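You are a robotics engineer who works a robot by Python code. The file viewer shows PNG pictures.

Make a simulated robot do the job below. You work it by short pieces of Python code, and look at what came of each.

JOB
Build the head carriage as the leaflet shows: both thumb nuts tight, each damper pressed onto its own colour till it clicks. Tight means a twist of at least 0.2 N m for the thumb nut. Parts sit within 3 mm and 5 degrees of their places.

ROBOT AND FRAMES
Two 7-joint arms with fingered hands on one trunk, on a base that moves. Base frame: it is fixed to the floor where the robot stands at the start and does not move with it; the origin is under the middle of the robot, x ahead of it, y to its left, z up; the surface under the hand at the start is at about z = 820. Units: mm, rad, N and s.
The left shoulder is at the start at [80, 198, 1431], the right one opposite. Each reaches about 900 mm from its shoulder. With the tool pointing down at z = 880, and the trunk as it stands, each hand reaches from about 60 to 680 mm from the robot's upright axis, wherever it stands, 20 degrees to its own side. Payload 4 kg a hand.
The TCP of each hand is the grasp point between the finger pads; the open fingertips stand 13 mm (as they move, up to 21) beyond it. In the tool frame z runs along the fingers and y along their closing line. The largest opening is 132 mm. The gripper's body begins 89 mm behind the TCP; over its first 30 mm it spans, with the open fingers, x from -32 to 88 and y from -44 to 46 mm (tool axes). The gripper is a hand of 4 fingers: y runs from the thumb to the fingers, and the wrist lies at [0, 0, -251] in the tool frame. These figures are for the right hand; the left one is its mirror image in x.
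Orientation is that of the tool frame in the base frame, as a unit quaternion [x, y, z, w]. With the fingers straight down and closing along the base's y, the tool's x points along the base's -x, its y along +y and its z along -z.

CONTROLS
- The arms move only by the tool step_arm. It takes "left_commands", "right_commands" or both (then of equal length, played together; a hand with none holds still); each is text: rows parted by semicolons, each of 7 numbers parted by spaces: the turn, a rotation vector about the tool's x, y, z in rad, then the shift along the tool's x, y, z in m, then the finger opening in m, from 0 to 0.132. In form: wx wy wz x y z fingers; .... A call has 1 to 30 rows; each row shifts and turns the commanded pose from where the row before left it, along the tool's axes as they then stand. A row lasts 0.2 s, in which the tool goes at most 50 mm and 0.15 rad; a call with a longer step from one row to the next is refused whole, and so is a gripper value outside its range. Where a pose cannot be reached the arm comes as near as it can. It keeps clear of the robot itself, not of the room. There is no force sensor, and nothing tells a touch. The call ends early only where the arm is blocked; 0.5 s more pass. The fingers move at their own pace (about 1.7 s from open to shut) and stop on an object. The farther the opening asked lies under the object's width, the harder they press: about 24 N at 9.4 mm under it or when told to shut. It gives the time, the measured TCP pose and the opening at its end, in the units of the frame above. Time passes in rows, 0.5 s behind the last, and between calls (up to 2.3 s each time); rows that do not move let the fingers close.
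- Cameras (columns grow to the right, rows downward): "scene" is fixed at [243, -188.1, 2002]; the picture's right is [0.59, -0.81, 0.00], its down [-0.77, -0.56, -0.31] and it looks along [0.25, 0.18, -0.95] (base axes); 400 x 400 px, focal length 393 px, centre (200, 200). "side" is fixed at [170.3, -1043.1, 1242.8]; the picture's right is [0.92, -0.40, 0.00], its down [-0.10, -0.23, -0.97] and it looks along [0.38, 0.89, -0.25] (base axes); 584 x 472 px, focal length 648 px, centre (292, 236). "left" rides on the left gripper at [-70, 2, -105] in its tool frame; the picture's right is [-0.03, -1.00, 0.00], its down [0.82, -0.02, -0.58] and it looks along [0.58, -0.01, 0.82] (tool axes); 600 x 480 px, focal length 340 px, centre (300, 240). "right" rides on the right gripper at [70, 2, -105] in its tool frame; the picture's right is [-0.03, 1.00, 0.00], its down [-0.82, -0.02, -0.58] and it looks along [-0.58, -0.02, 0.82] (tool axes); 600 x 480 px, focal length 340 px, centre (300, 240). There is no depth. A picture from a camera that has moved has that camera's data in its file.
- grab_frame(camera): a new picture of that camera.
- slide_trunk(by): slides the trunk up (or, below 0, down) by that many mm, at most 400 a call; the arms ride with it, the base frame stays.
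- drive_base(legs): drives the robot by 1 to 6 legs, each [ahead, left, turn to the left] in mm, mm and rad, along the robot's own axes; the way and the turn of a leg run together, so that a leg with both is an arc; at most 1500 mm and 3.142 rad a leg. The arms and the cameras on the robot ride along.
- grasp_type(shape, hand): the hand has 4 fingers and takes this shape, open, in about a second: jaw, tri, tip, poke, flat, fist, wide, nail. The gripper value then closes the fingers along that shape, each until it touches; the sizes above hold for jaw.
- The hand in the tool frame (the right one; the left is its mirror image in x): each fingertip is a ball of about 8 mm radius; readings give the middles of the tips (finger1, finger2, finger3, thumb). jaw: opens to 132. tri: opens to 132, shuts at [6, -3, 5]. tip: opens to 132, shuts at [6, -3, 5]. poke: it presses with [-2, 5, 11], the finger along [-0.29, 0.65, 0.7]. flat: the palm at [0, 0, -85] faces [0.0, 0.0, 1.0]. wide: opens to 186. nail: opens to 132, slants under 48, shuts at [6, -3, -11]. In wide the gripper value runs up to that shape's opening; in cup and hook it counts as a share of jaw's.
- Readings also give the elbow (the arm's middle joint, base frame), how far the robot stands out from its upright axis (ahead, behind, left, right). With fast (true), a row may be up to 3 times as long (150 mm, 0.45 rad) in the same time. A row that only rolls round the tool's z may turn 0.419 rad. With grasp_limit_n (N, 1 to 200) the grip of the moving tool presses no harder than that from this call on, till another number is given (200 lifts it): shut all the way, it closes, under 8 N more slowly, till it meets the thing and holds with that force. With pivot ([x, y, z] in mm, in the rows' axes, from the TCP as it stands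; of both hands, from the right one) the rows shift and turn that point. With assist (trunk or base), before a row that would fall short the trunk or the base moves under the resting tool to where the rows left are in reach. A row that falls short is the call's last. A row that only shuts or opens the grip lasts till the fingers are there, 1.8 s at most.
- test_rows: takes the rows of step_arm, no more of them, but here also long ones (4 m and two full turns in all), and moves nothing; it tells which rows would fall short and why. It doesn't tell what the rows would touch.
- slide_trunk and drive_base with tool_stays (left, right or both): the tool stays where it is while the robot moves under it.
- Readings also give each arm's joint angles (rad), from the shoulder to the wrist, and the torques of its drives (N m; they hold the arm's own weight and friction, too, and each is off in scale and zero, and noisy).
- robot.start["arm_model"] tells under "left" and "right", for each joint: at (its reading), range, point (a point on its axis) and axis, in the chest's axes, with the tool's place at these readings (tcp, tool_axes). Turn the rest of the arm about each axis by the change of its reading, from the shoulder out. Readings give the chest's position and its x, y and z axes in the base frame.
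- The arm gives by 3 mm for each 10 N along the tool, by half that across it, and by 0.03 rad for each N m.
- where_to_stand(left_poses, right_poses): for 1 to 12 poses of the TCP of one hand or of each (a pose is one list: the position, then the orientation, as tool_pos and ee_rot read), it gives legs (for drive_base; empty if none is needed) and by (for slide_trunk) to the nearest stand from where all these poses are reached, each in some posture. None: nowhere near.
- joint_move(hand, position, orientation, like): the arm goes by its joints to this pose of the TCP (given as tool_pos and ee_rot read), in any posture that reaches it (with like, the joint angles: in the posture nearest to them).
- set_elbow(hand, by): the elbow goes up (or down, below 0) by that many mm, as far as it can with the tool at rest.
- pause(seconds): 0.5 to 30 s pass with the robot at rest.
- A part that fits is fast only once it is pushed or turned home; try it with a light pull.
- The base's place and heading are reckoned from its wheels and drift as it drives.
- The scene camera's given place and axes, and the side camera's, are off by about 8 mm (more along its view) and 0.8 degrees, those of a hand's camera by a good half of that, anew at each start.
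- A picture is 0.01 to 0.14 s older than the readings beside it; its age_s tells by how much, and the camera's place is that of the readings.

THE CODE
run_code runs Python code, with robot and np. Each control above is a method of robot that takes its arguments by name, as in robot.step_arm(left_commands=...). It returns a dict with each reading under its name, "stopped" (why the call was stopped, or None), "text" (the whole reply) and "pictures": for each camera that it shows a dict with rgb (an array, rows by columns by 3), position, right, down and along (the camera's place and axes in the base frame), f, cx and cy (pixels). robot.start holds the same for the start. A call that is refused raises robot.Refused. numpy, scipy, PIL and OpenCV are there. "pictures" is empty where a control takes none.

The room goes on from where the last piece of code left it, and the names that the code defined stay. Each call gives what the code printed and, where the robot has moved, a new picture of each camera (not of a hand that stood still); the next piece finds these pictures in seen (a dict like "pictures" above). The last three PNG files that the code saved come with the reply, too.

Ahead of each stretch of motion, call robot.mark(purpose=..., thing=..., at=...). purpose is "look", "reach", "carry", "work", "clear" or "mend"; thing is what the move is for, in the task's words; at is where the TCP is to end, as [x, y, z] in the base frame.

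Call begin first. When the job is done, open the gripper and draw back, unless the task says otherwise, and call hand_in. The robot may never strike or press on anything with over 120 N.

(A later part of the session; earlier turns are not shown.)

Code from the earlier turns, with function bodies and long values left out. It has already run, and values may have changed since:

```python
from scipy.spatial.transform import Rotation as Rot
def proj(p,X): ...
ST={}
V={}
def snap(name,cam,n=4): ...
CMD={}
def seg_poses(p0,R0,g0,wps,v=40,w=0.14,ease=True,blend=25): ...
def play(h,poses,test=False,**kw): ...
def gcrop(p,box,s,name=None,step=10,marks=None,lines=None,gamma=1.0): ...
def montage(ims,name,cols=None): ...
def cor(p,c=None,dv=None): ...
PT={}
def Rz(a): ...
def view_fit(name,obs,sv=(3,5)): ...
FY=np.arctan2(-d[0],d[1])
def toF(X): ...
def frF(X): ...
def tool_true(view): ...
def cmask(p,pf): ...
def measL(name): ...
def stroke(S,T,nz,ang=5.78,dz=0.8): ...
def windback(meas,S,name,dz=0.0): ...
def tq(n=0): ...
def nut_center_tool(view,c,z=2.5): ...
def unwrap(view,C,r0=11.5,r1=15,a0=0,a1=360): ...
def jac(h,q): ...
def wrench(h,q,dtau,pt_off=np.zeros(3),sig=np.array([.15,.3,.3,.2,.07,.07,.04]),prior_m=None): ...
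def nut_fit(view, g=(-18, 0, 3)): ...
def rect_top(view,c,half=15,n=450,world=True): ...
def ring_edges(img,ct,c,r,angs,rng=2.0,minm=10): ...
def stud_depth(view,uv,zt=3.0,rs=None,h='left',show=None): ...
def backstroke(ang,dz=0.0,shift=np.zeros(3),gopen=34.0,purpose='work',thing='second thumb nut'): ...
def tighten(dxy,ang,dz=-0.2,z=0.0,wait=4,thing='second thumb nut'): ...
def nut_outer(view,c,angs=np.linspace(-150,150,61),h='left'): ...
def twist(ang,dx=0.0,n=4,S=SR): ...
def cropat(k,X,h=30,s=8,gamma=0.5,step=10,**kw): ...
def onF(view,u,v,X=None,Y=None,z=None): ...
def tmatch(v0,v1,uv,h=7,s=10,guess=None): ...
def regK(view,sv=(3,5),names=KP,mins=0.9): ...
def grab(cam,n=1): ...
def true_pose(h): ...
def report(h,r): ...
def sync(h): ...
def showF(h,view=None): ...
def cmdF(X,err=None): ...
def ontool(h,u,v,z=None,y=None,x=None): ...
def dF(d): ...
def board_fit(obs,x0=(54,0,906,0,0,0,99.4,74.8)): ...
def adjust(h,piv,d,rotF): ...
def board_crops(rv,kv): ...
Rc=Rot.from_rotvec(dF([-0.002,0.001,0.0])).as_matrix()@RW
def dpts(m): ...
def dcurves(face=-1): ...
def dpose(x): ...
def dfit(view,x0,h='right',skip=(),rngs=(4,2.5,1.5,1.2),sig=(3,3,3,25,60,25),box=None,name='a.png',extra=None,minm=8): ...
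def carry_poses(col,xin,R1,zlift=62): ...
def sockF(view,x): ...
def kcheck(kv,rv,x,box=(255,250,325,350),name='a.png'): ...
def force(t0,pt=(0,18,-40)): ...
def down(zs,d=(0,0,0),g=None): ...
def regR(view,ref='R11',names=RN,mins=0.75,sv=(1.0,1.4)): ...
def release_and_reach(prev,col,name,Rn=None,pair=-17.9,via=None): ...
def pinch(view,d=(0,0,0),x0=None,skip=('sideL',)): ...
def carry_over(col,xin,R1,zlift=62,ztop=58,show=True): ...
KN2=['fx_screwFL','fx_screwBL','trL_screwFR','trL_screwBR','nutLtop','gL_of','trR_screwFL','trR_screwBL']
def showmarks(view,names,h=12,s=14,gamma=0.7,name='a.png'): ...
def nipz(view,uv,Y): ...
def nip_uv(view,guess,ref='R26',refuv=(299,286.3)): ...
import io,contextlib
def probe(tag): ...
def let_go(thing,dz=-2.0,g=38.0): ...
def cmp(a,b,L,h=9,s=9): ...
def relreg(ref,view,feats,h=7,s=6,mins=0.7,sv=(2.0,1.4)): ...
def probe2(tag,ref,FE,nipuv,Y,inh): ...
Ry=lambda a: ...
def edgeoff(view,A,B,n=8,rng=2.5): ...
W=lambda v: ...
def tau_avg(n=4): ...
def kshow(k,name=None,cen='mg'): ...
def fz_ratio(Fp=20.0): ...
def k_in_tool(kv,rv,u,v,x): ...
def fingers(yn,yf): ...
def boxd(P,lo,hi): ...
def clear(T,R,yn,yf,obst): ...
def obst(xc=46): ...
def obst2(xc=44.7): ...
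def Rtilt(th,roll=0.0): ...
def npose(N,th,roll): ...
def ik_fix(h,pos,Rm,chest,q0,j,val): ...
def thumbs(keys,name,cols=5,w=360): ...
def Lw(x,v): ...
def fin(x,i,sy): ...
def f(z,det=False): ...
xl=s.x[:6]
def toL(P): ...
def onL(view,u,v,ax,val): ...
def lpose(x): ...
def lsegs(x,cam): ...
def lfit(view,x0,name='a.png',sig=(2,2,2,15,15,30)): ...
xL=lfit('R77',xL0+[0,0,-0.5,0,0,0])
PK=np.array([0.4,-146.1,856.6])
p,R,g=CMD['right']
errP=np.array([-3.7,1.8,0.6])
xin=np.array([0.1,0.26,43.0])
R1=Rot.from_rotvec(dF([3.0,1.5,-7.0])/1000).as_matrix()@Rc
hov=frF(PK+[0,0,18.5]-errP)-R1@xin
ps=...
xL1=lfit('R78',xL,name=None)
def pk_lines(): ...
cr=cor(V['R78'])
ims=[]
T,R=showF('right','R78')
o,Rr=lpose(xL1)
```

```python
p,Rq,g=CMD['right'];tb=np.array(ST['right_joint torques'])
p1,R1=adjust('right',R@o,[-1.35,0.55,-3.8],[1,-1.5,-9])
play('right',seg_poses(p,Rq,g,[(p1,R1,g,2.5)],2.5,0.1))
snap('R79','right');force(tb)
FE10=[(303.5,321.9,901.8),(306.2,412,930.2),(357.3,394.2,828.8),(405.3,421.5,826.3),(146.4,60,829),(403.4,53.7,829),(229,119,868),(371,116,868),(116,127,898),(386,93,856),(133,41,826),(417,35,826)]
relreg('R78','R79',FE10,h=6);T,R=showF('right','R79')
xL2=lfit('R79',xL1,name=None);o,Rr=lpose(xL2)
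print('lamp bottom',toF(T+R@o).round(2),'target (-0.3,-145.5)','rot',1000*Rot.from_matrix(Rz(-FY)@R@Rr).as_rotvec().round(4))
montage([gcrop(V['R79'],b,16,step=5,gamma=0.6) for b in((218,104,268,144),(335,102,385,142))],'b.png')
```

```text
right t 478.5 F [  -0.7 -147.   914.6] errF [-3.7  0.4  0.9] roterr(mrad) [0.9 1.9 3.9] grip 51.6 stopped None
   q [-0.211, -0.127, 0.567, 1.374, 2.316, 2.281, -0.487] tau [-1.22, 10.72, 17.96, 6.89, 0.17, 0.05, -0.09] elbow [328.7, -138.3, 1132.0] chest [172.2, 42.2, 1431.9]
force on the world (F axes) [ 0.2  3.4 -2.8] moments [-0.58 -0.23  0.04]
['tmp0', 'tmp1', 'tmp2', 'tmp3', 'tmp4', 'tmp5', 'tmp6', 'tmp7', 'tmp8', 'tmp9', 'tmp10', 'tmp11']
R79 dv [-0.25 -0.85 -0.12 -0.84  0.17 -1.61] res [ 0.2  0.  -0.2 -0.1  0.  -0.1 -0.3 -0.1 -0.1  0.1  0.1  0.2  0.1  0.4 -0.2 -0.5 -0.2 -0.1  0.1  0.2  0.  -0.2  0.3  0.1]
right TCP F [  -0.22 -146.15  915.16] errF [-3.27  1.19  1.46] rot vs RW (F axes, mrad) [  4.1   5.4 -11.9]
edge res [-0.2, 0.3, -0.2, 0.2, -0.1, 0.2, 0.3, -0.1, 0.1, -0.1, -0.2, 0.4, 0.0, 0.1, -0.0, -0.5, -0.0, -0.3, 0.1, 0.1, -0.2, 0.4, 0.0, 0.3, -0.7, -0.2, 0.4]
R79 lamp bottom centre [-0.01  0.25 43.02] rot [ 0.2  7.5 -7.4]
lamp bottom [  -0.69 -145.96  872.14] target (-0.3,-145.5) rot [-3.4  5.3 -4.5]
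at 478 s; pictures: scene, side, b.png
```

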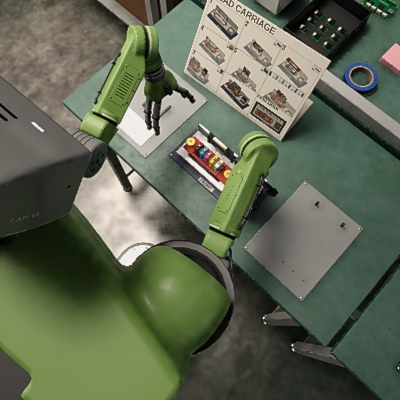

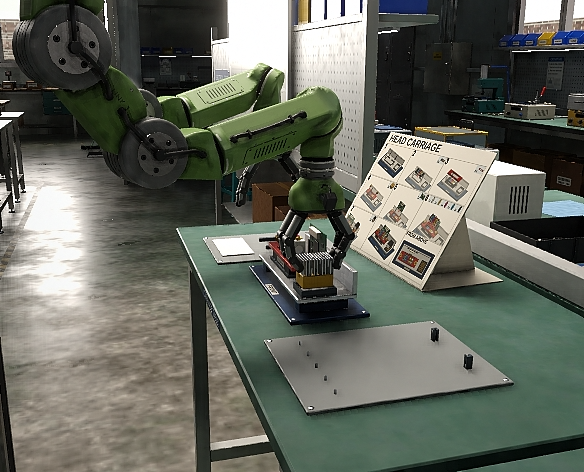

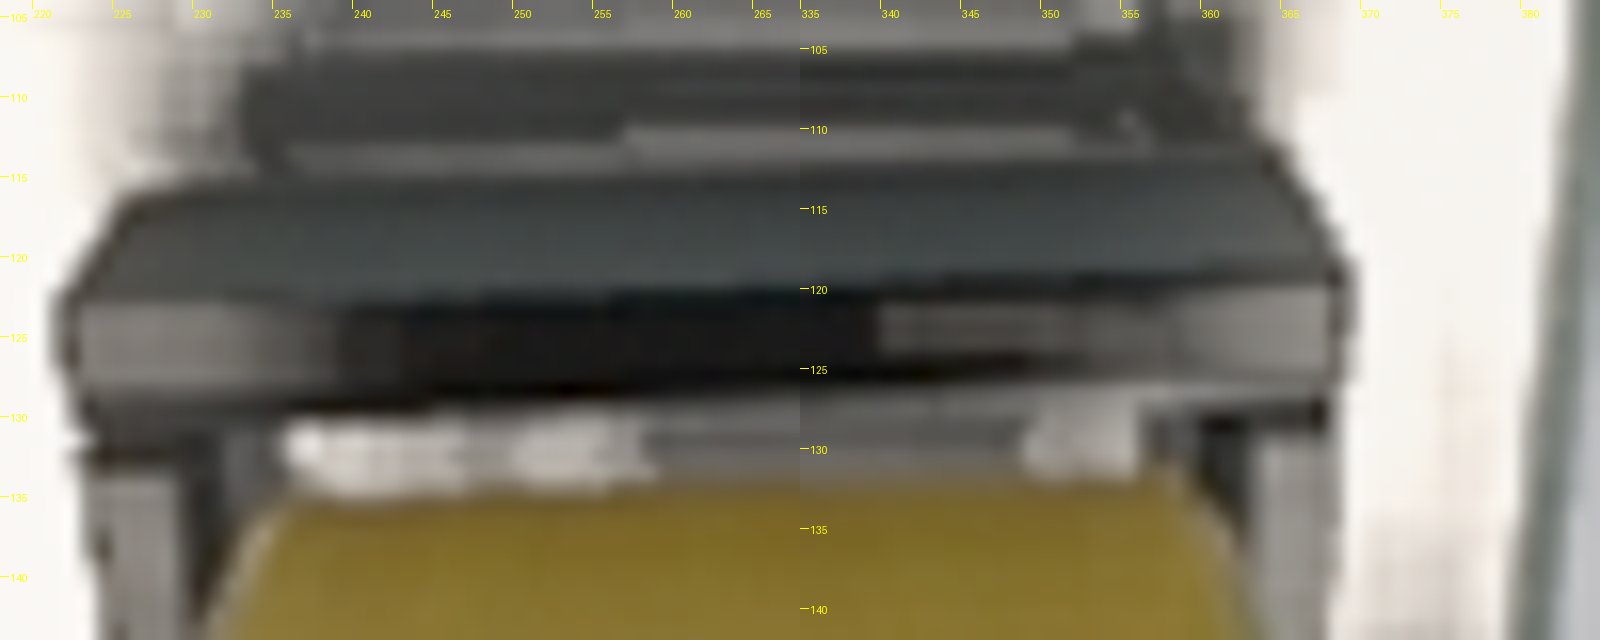

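```python
tb=(tb+np.array(ST['right_joint torques']))/2
down([0.8,3,6,8.5],d=(0.45,0.55,0))
snap('R80','right');force(tb)
FE11=[(float(u),float(v),z) for (u,v),z in [(proj(cor(V['R79']),frF(onF('R78',a,b,z=z))),z) for a,b,z in FE10]]
relreg('R79','R80',FE11,h=6);T,R=showF('right','R80')
cmp('R79','R80',[('finL',(227,187)),('finR',(366,184)),('mid',(304,185))],6,5)
print('lamp bottom',toF(T+R@o).round(2))
gcrop(V['R80'],(190,90,410,230),5.5,'a.png',gamma=0.6)
```

```text
right t 479.5 F [   1.2 -145.   907. ] errF [-2.3  1.7  1.8] roterr(mrad) [-0.4  3.4  3.9] grip 51.6 stopped None
   q [-0.211, -0.115, 0.541, 1.363, 2.342, 2.244, -0.463] tau [-0.27, 11.41, 17.23, 7.55, 0.05, 0.06, -0.16] elbow [326.7, -137.9, 1127.4] chest [172.4, 42.1, 1431.9]
force on the world (F axes) [-0.2 -0.5  0.4] moments [ 0.03 -0.01  0.07]
['tmp0', 'tmp1', 'tmp2', 'tmp3', 'tmp4', 'tmp5', 'tmp6', 'tmp7', 'tmp8', 'tmp9', 'tmp10', 'tmp11']
R80 dv [ 0.29 -0.13  0.46  1.12  0.3  -0.52] res [-0.1  0.2  0.   0.1 -0.2 -0.1  0.   0.3 -0.2  0.   0.2 -0.  -0.1  0.2 -0.4 -0.3  0.4 -0.2 -0.2 -0.1  0.1  0.1  0.3  0.1]
right TCP F [   0.08 -145.95  905.86] errF [-3.42  0.84  0.66] rot vs RW (F axes, mrad) [  4.5   6.2 -11.5]
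finL [-0.25  1.37] 0.96 | finR [-0.09  1.24] 0.95 | mid [-0.07  0.07] 1.0 | 
lamp bottom [  -0.43 -145.74  862.84]
at 480 s; pictures: scene, right, side, a.png
```

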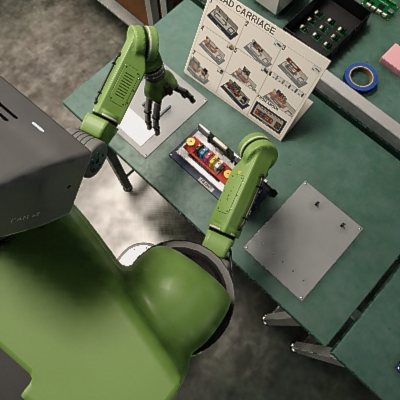

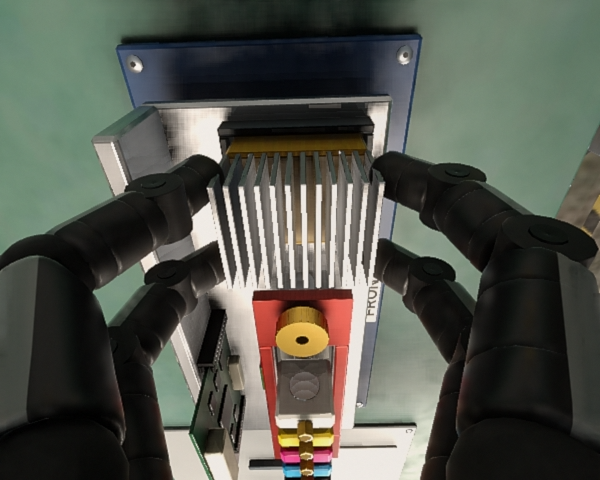

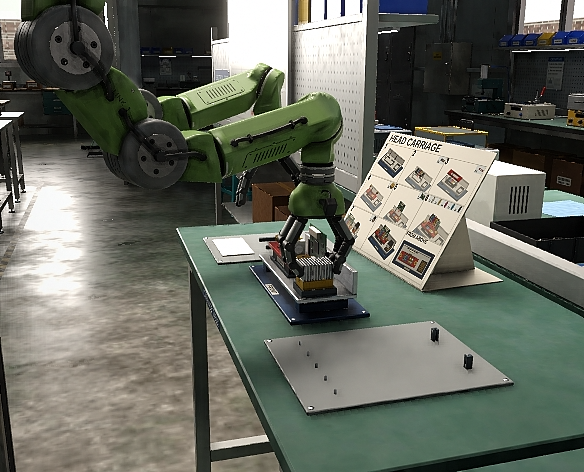

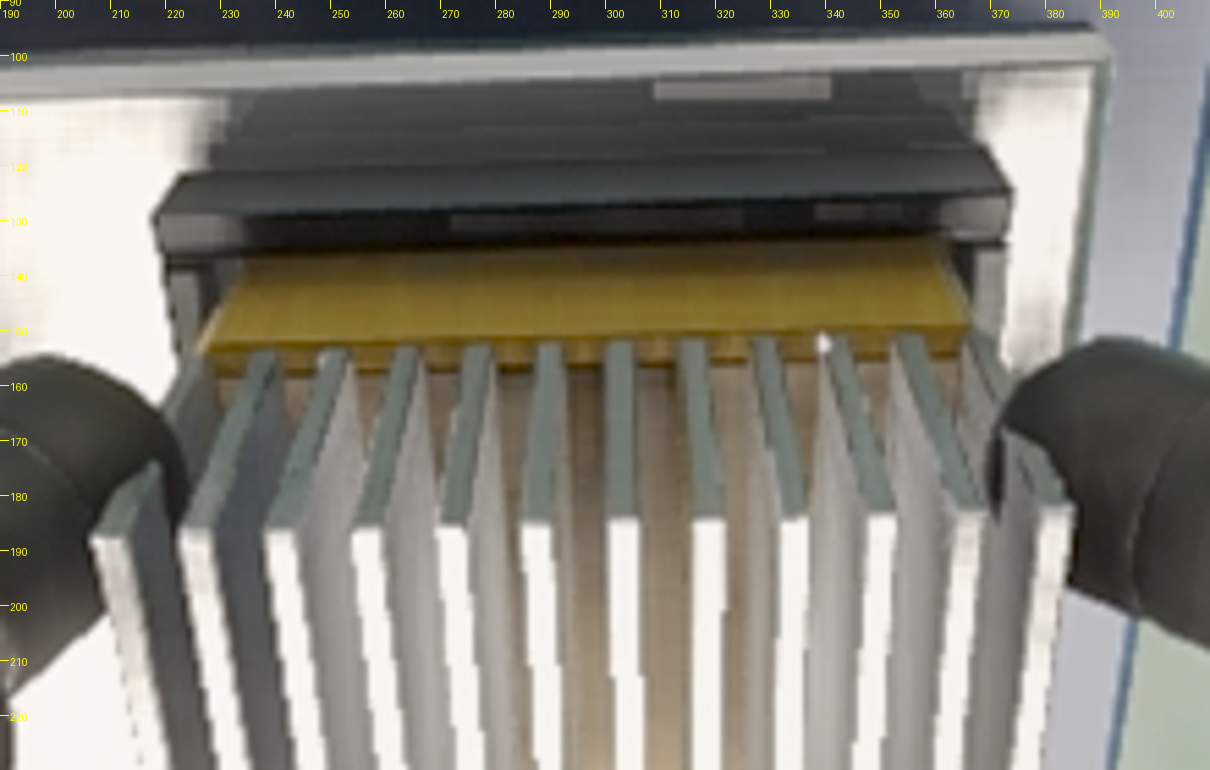

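```python
tb=(2*tb+np.array(ST['right_joint torques']))/3
robot.mark(purpose='work',thing='UV lamp',at=[float(x) for x in frF([0.1,-146,899.6])])
down([2.5,5.5,8.5,10.8,10.8])
snap('R81','right');force(tb)
relreg('R79','R81',FE11,h=6,s=7);T,R=showF('right','R81')
xL3=lfit('R81',xL2+[0,0,-0.6,0,0,0],name=None);o3,Rr3=lpose(xL3)
cmp('R79','R81',[('mid',(304,185)),('mid2',(273,186)),('mid3',(335,184))],6,5)
print('lamp bottom',toF(T+R@o3).round(2),'rot',1000*Rot.from_matrix(Rz(-FY)@R@Rr3).as_rotvec().round(4))
gcrop(V['R81'],(190,90,410,230),5.5,'a.png',gamma=0.6)
snap('Sb','scene',8);snap('Db','side',8)
montage([gcrop(V['Db'],(335,125,505,295),5.5,step=0),gcrop(V['Sb'],(180,0,340,145),5.5,step=0)],'b.png')
```

```text
right t 480.6 F [  -1.  -144.9  900.9] errF [-4.5  1.9  6.5] roterr(mrad) [-1.  -5.1 -1.7] grip 51.6 stopped None
   q [-0.213, -0.105, 0.52, 1.358, 2.36, 2.21, -0.436] tau [-1.1, 7.49, 10.61, 4.27, 0.9, -0.18, -0.04] elbow [328.6, -139.3, 1127.8] chest [168.7, 42.6, 1432.3]
force on the world (F axes) [  3.1   3.9 -16.7] moments [ 0.31 -0.05 -0.02]
['tmp0', 'tmp1', 'tmp2', 'tmp3', 'tmp4', 'tmp5', 'tmp6', 'tmp7', 'tmp8', 'tmp9', 'tmp10', 'tmp11']
R81 dv [ 0.42 -0.4  -0.4   0.87  0.29 -0.89] res [-0.1  0.1 -0.1  0.  -0.3 -0.   0.1  0.4 -0.2  0.   0.3 -0.2 -0.  -0.1  0.   0.7  0.4 -0.2 -0.4 -0.2  0.1  0.1  0.  -0.1]
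right TCP F [   0.54 -145.61  901.15] errF [-2.96  1.18  6.75] rot vs RW (F axes, mrad) [  3.6  -0.5 -17. ]
edge res [-0.3, 0.1, -0.1, 0.2, 0.1, -0.4, 0.0, 0.1, 0.1, -0.3, 0.6, 0.1, -0.1, -0.1, 0.1, -0.1, -0.1, -0.0, -0.5, -0.1, -0.0, 0.6, -0.1, -0.5, 2.3, 0.7, -0.6]
R81 lamp bottom centre [-1.65  0.62 41.97] rot [ -4.8 -24.3 -15.6]
mid [-0.09  0.95] 0.99 | mid2 [-0.54  1.05] 0.89 | mid3 [0.09 0.99] 0.89 | 
lamp bottom [  -0.02 -143.8   859.19] rot [27.9  4.  -1.4]
at 481 s; pictures: scene, right, side, a.png, b.png
```

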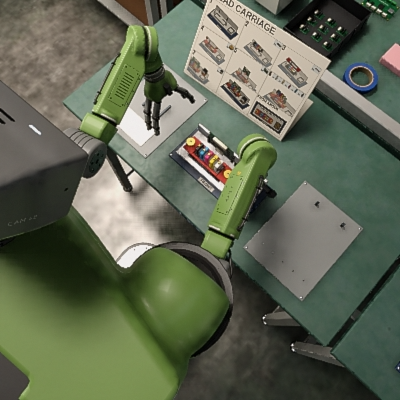

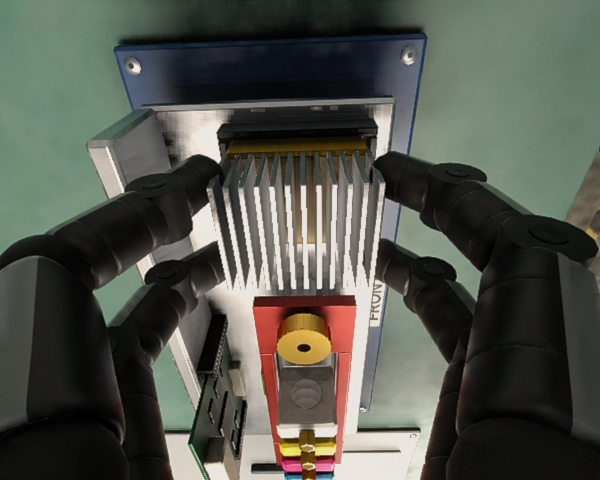

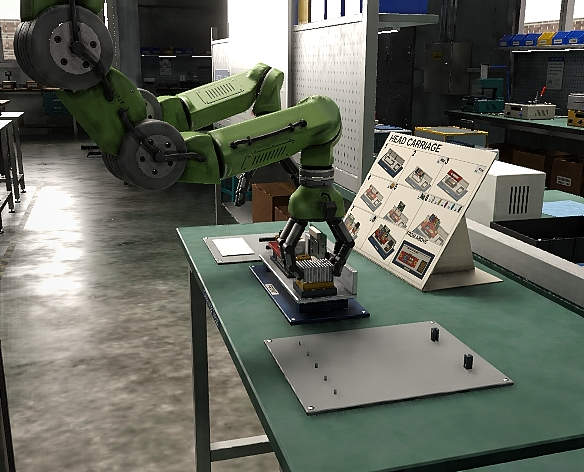

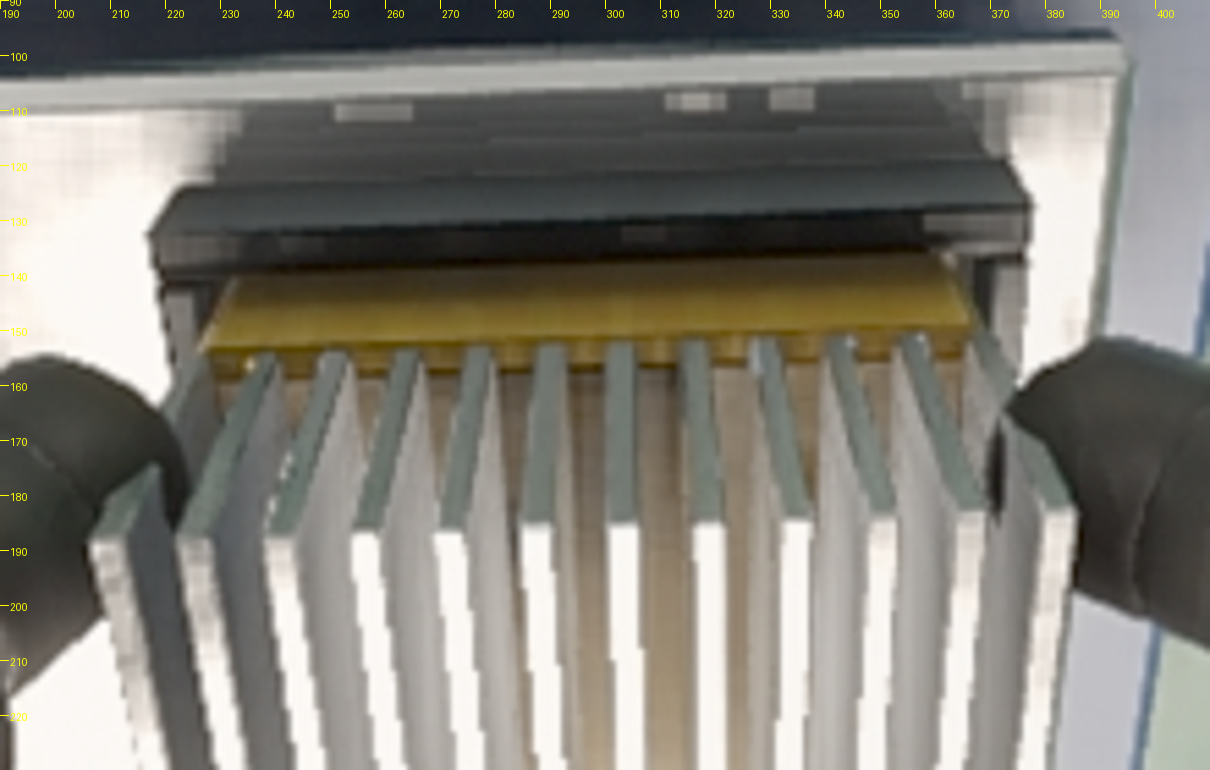

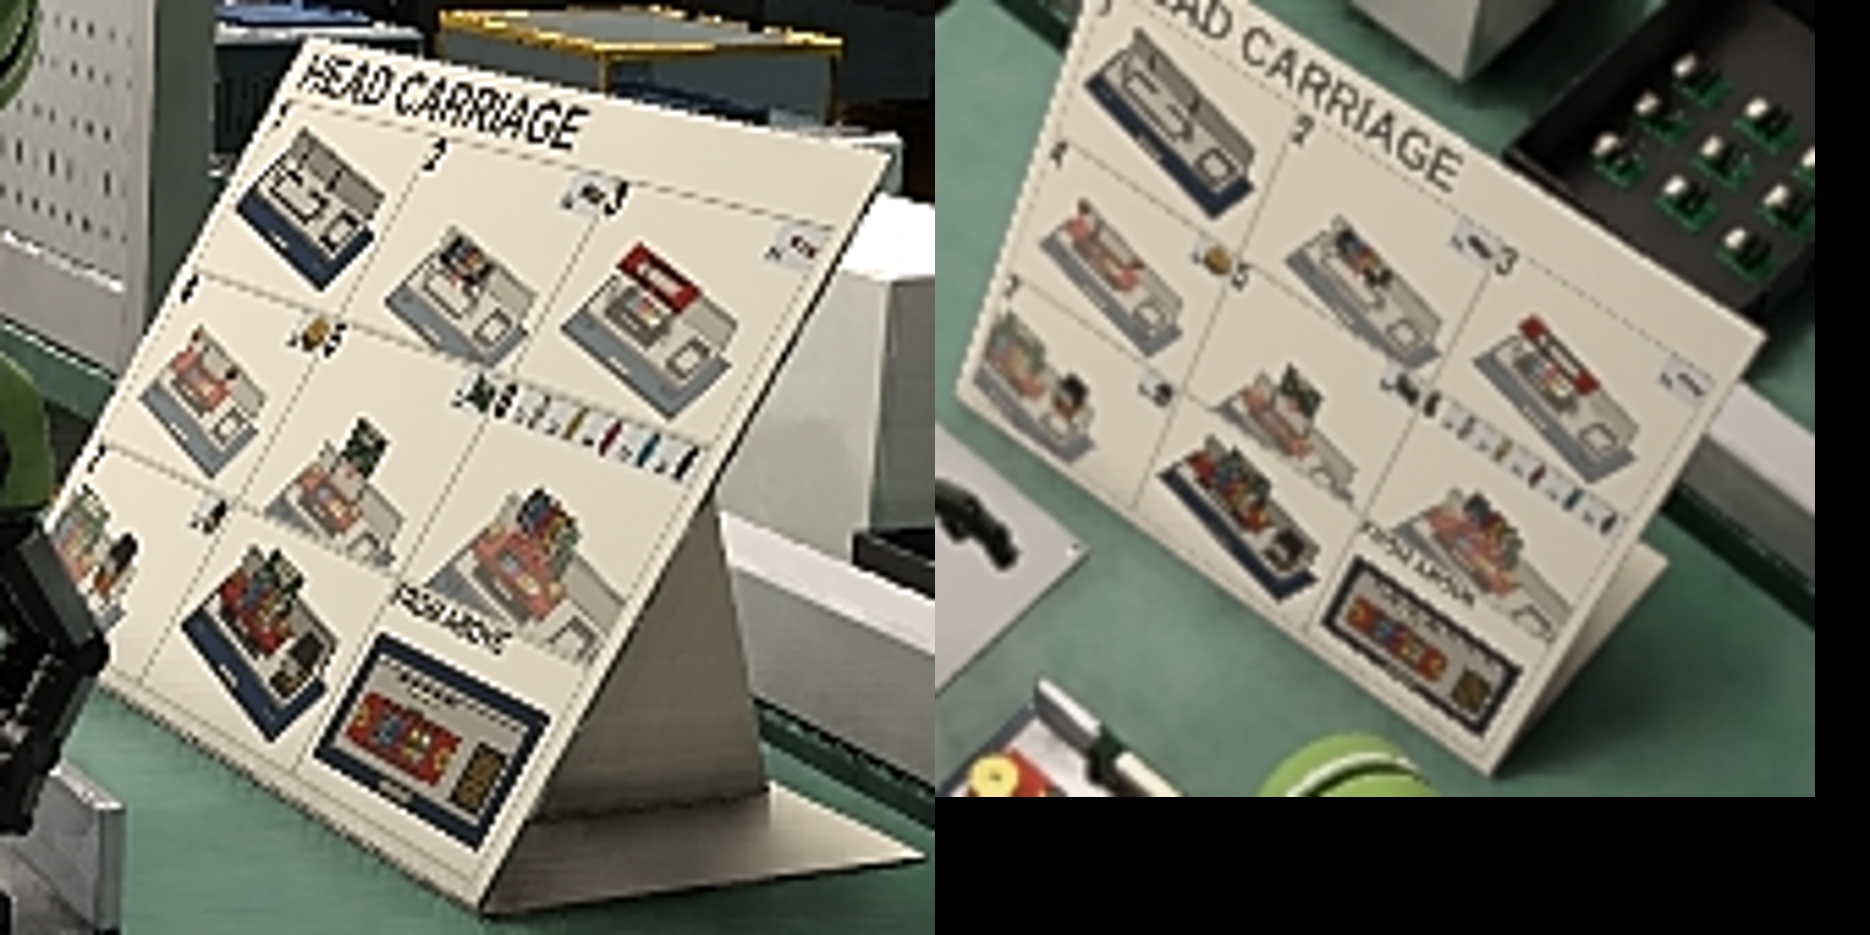

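```python
snap('K56','left',6)
with contextlib.redirect_stdout(io.StringIO()): regK('K56',(3,5),names=KN2);regK('K39',(3,5),names=KN2)
ims=[]
for k,W in(('K39',lambda v:Lw(xl,v)),('K56',lambda v:frF(np.array([0.3,-145.8,856.6])+v))):
    ck=cor(V[k]);Ls=[proj(ck,np.array([W(np.array([a,y,z])) for a in(-28,28)])) for y,z in((22,1.5),(22,21.5),(21.9,50.6),(-21.9,50.6))]
    c=proj(ck,W(np.array([0,0,25.])));u,v=int(c[0]),int(c[1]);ims.append(gcrop(V[k],(u-32,v-30,u+32,v+32),13,step=5,lines=Ls,gamma=0.8))
montage(ims,'a.png')
ims=[]
for k,W in(('Da',lambda v:Lw(xl,v)),('Db',lambda v:frF(np.array([0.3,-145.8,856.6])+v))):
    ck=cor(V[k]);Ls=[proj(ck,np.array([W(np.array([a,y,z])) for a in(-28,28)])) for y,z in((-22,0),(-22,22.5),(-21.9,50.6))]
    if k=='Db': Ls+=[proj(ck,np.array([frF([a,-171.8,z]) for a in(-32,32.6)])) for z in(856.6,869.6)]
    c=proj(ck,W(np.array([0,0,25.])));u,v=int(c[0]),int(c[1]);ims.append(gcrop(V[k],(u-32,v-30,u+32,v+32),13,step=5,lines=Ls,gamma=0.8))
montage(ims,'b.png')
```

```text
at 481 s; pictures: a.png, b.png
```

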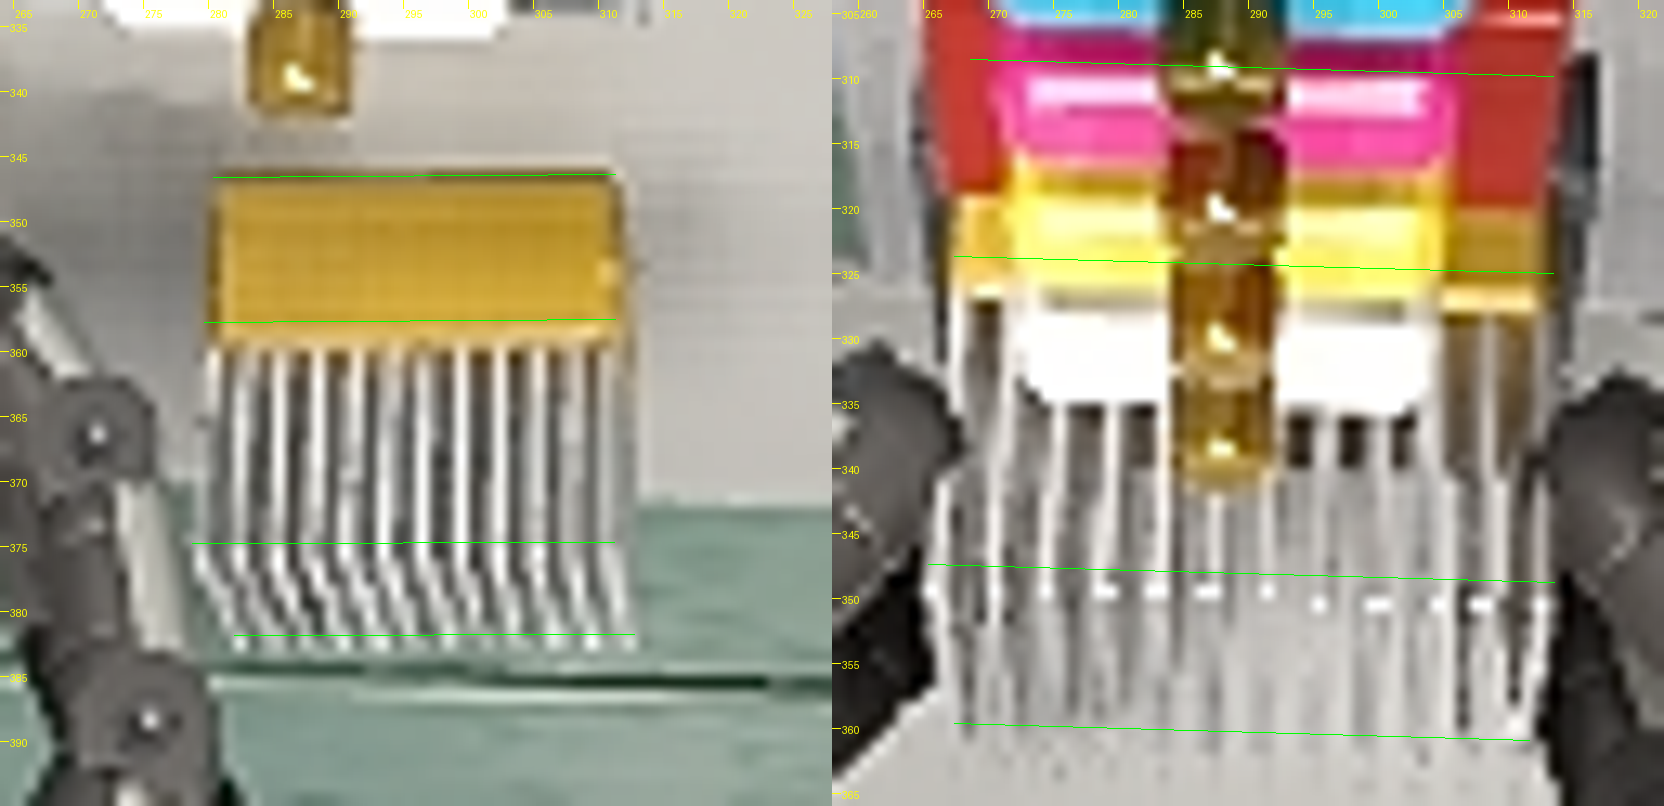

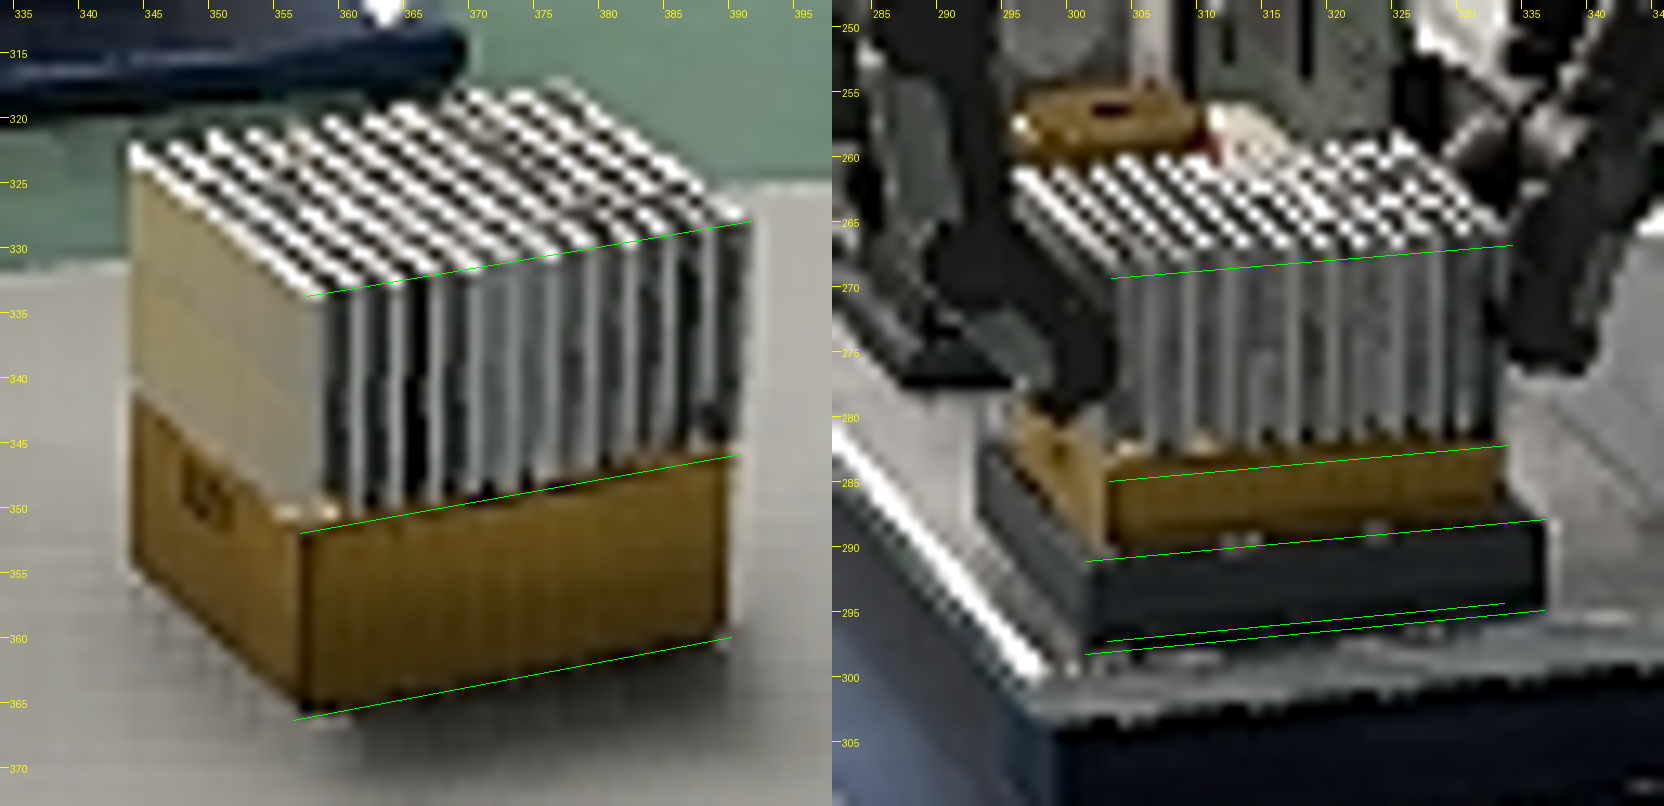

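```python
def ltop(view):
    uv,sc=tmatch('R79',view,(304,185),h=6,s=7,guess=(304,186));T,R=tool_true(view)
    return uv,T[2]-43.02+(uv[1]-185)/1.5
print(ltop('R81'))
down([2,4,5.5,5.5,5.5])
snap('R82','right');force(tb);print(ST['right_fingertips'])
relreg('R81','R82',[(float(u),float(v),z) for (u,v),z in [(proj(cor(V['R81']),frF(onF('R78',a,b,z=z))),z) for a,b,z in FE10]],h=6,s=7);T,R=showF('right','R82');print(ltop('R82'))
snap('K57','left',6);snap('Dc','side',8)
with contextlib.redirect_stdout(io.StringIO()): regK('K57',(3,5),names=KN2)
ims=[];W=lambda v:frF(np.array([0.3,-145.8,856.6])+v)
for k in('K56','K57'):
    ck=cor(V[k]);Ls=[proj(ck,np.array([W(np.array([a,y,z])) for a in(-28,28)])) for y,z in((22,21.5),(21.9,50.6),(-21.9,50.6))]
    c=proj(ck,W(np.array([0,0,25.])));u,v=int(c[0]),int(c[1]);ims.append(gcrop(V[k],(u-32,v-15,u+32,v+36),13,step=5,lines=Ls,gamma=0.8))
montage(ims,'a.png')
cmp('Db','Dc',[('base',(318,283)),('front',(301,281)),('pocket',(334,292))],4,3)
```

```text
((np.float64(303.91056199371815), np.float64(185.97121923044324)), np.float64(858.7819072369267))
right t 481.7 F [   2.9 -144.9  900.1] errF [-0.6  1.9 11.2] roterr(mrad) [ 0.3 -6.6 -1.7] grip 51.1 stopped None
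   q [-0.211, -0.096, 0.513, 1.351, 2.368, 2.199, -0.429] tau [-1.79, 5.27, 8.61, 2.82, 1.04, -0.6, -0.1] elbow [329.8, -139.4, 1127.8] chest [166.9, 41.4, 1433.0]
force on the world (F axes) [  4.7   5.8 -24.2] moments [ 0.24 -0.21  0.08]
[[18.4, 34.5, 3.9], [-17.4, 35.1, 3.7], [-17.2, -31.4, 3.8], [19.0, -32.0, 3.9]]
['tmp0', 'tmp1', 'tmp2', 'tmp3', 'tmp4', 'tmp5', 'tmp6', 'tmp7', 'tmp8', 'tmp9', 'tmp10', 'tmp11']
R82 dv [-0.34 -1.34 -0.3   1.64  0.05 -0.39] res [ 0.   0.1 -0.1  0.2 -0.1  0.1  0.1  0.1 -0.1 -0.1  0.   0.1  0.1  0.  -0.4 -0.6  0.3 -0.1 -0.   0.1 -0.  -0.   0.   0.1]
right TCP F [   1.59 -145.38  899.86] errF [-1.91  1.41 10.96] rot vs RW (F axes, mrad) [  5.1  -2.5 -16.9]
((np.float64(306.85116751492023), np.float64(186.9347703307867)), np.float64(858.1293858021086))
base [-0.01  0.02] 0.98 | front [0.06 0.34] 0.84 | pocket [ 0.06 -0.12] 0.99 |
at 482 s; pictures: scene, side, a.png
```

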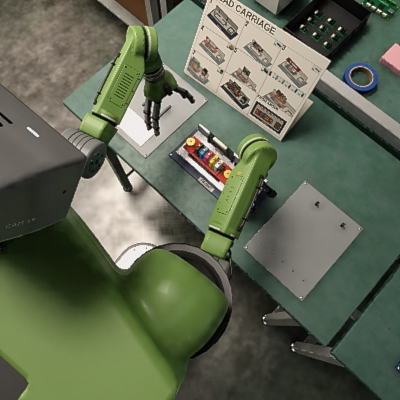

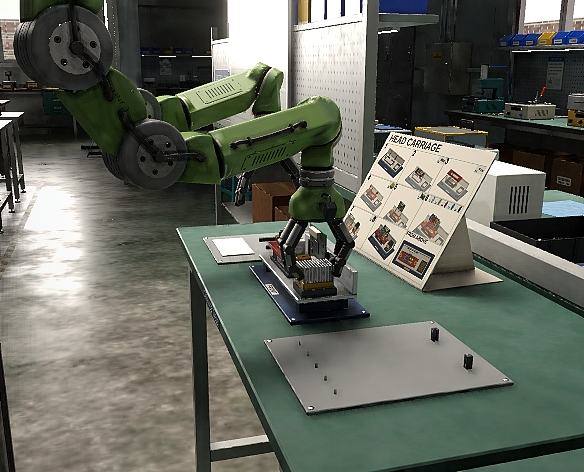

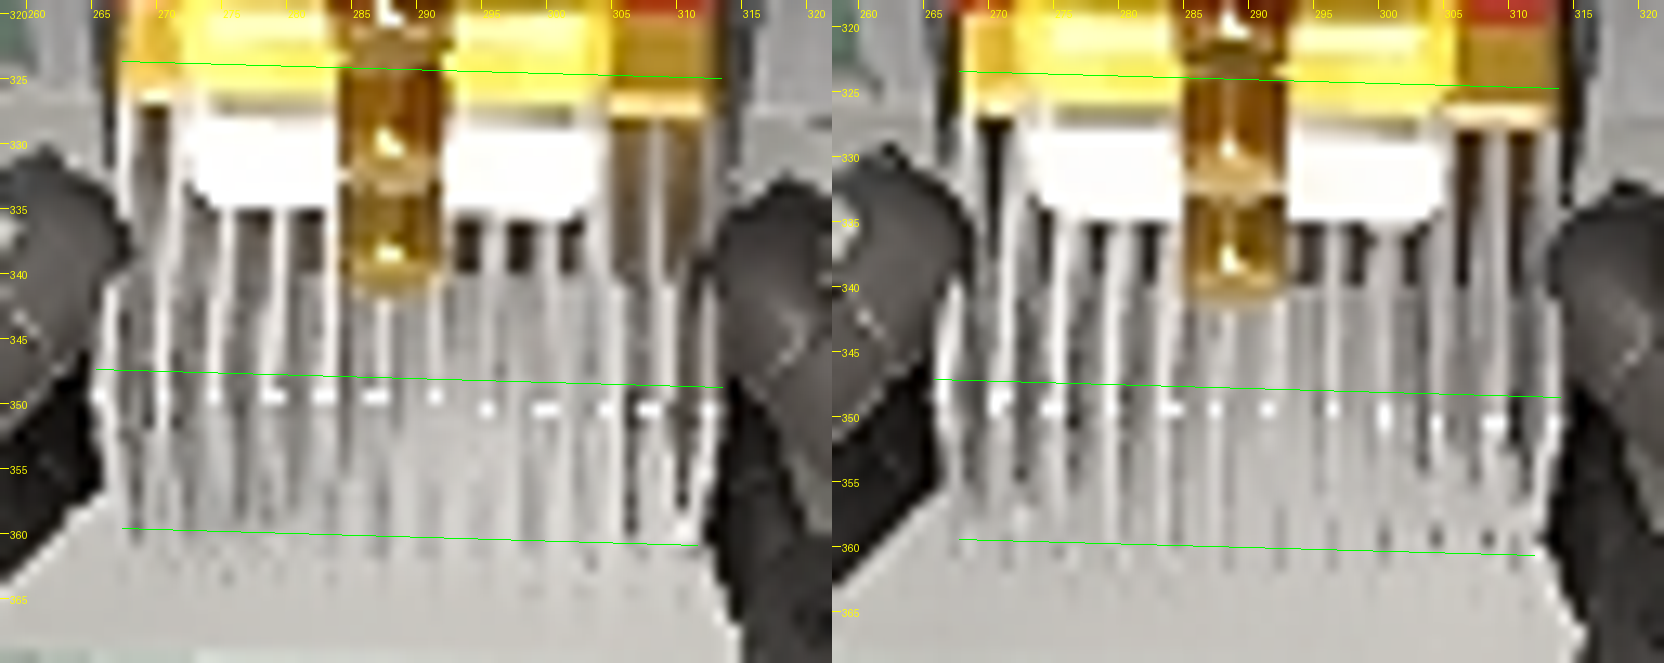

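```python
p,R,g=CMD['right']
robot.mark(purpose='clear',thing='UV lamp',at=[float(x) for x in frF([-10,-170,1010])])
play('right',[(p+[0,0,4],R,g),(p+[0,0,8.5],R,g),(p+[0,0,10],R,g),(p+[0,0,10],R,64.0)])
p,R,g=CMD['right']
ps=seg_poses(p,R,g,[(p+[0,0,28],R,64.0,14),(p+[0,0,70]+dF([-3,-10,0]),R,90.0,30),(p+[0,0,110]+dF([-10,-24,0]),R,110.0,30)],30,0.1)
play('right',ps)
snap('R83','right',6);snap('K58','left',6);snap('Sc','scene',8);snap('Dd','side',8)
gcrop(V['R83'],(150,0,450,400),3.2,'a.png',gamma=0.7,step=0)
gcrop(V['K58'],(215,140,415,380),5,'b.png',gamma=0.8,step=0)
montage([gcrop(V['Sc'],(150,100,290,240),6,step=0),gcrop(V['Dd'],(235,205,385,335),6.4,step=0)],'c.png')
```

```text
right t 483.6 F [   0.7 -145.1  899.5] errF [-2.8  1.7  0.6] roterr(mrad) [ 0.9  1.9 -3.2] grip 64.2 stopped None
   q [-0.213, -0.108, 0.522, 1.358, 2.358, 2.215, -0.435] tau [0.43, 9.51, 16.84, 6.77, -0.01, 0.29, -0.24] elbow [327.9, -140.7, 1125.0] chest [171.5, 42.3, 1433.0]
right t 485.4 F [  -9.5 -168.8 1009.3] errF [-3.   2.   0.4] roterr(mrad) [ 0.9  1.9 -3.2] grip 100.7 stopped None
   q [-0.161, -0.311, 0.977, 1.351, 1.988, 2.709, -0.857] tau [-0.41, 9.81, 18.23, 6.9, 0.03, 0.23, -0.19] elbow [327.1, -142.5, 1162.0] chest [171.5, 42.3, 1433.0]
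at 486 s; pictures: scene, right, side, a.png, b.png, c.png
```

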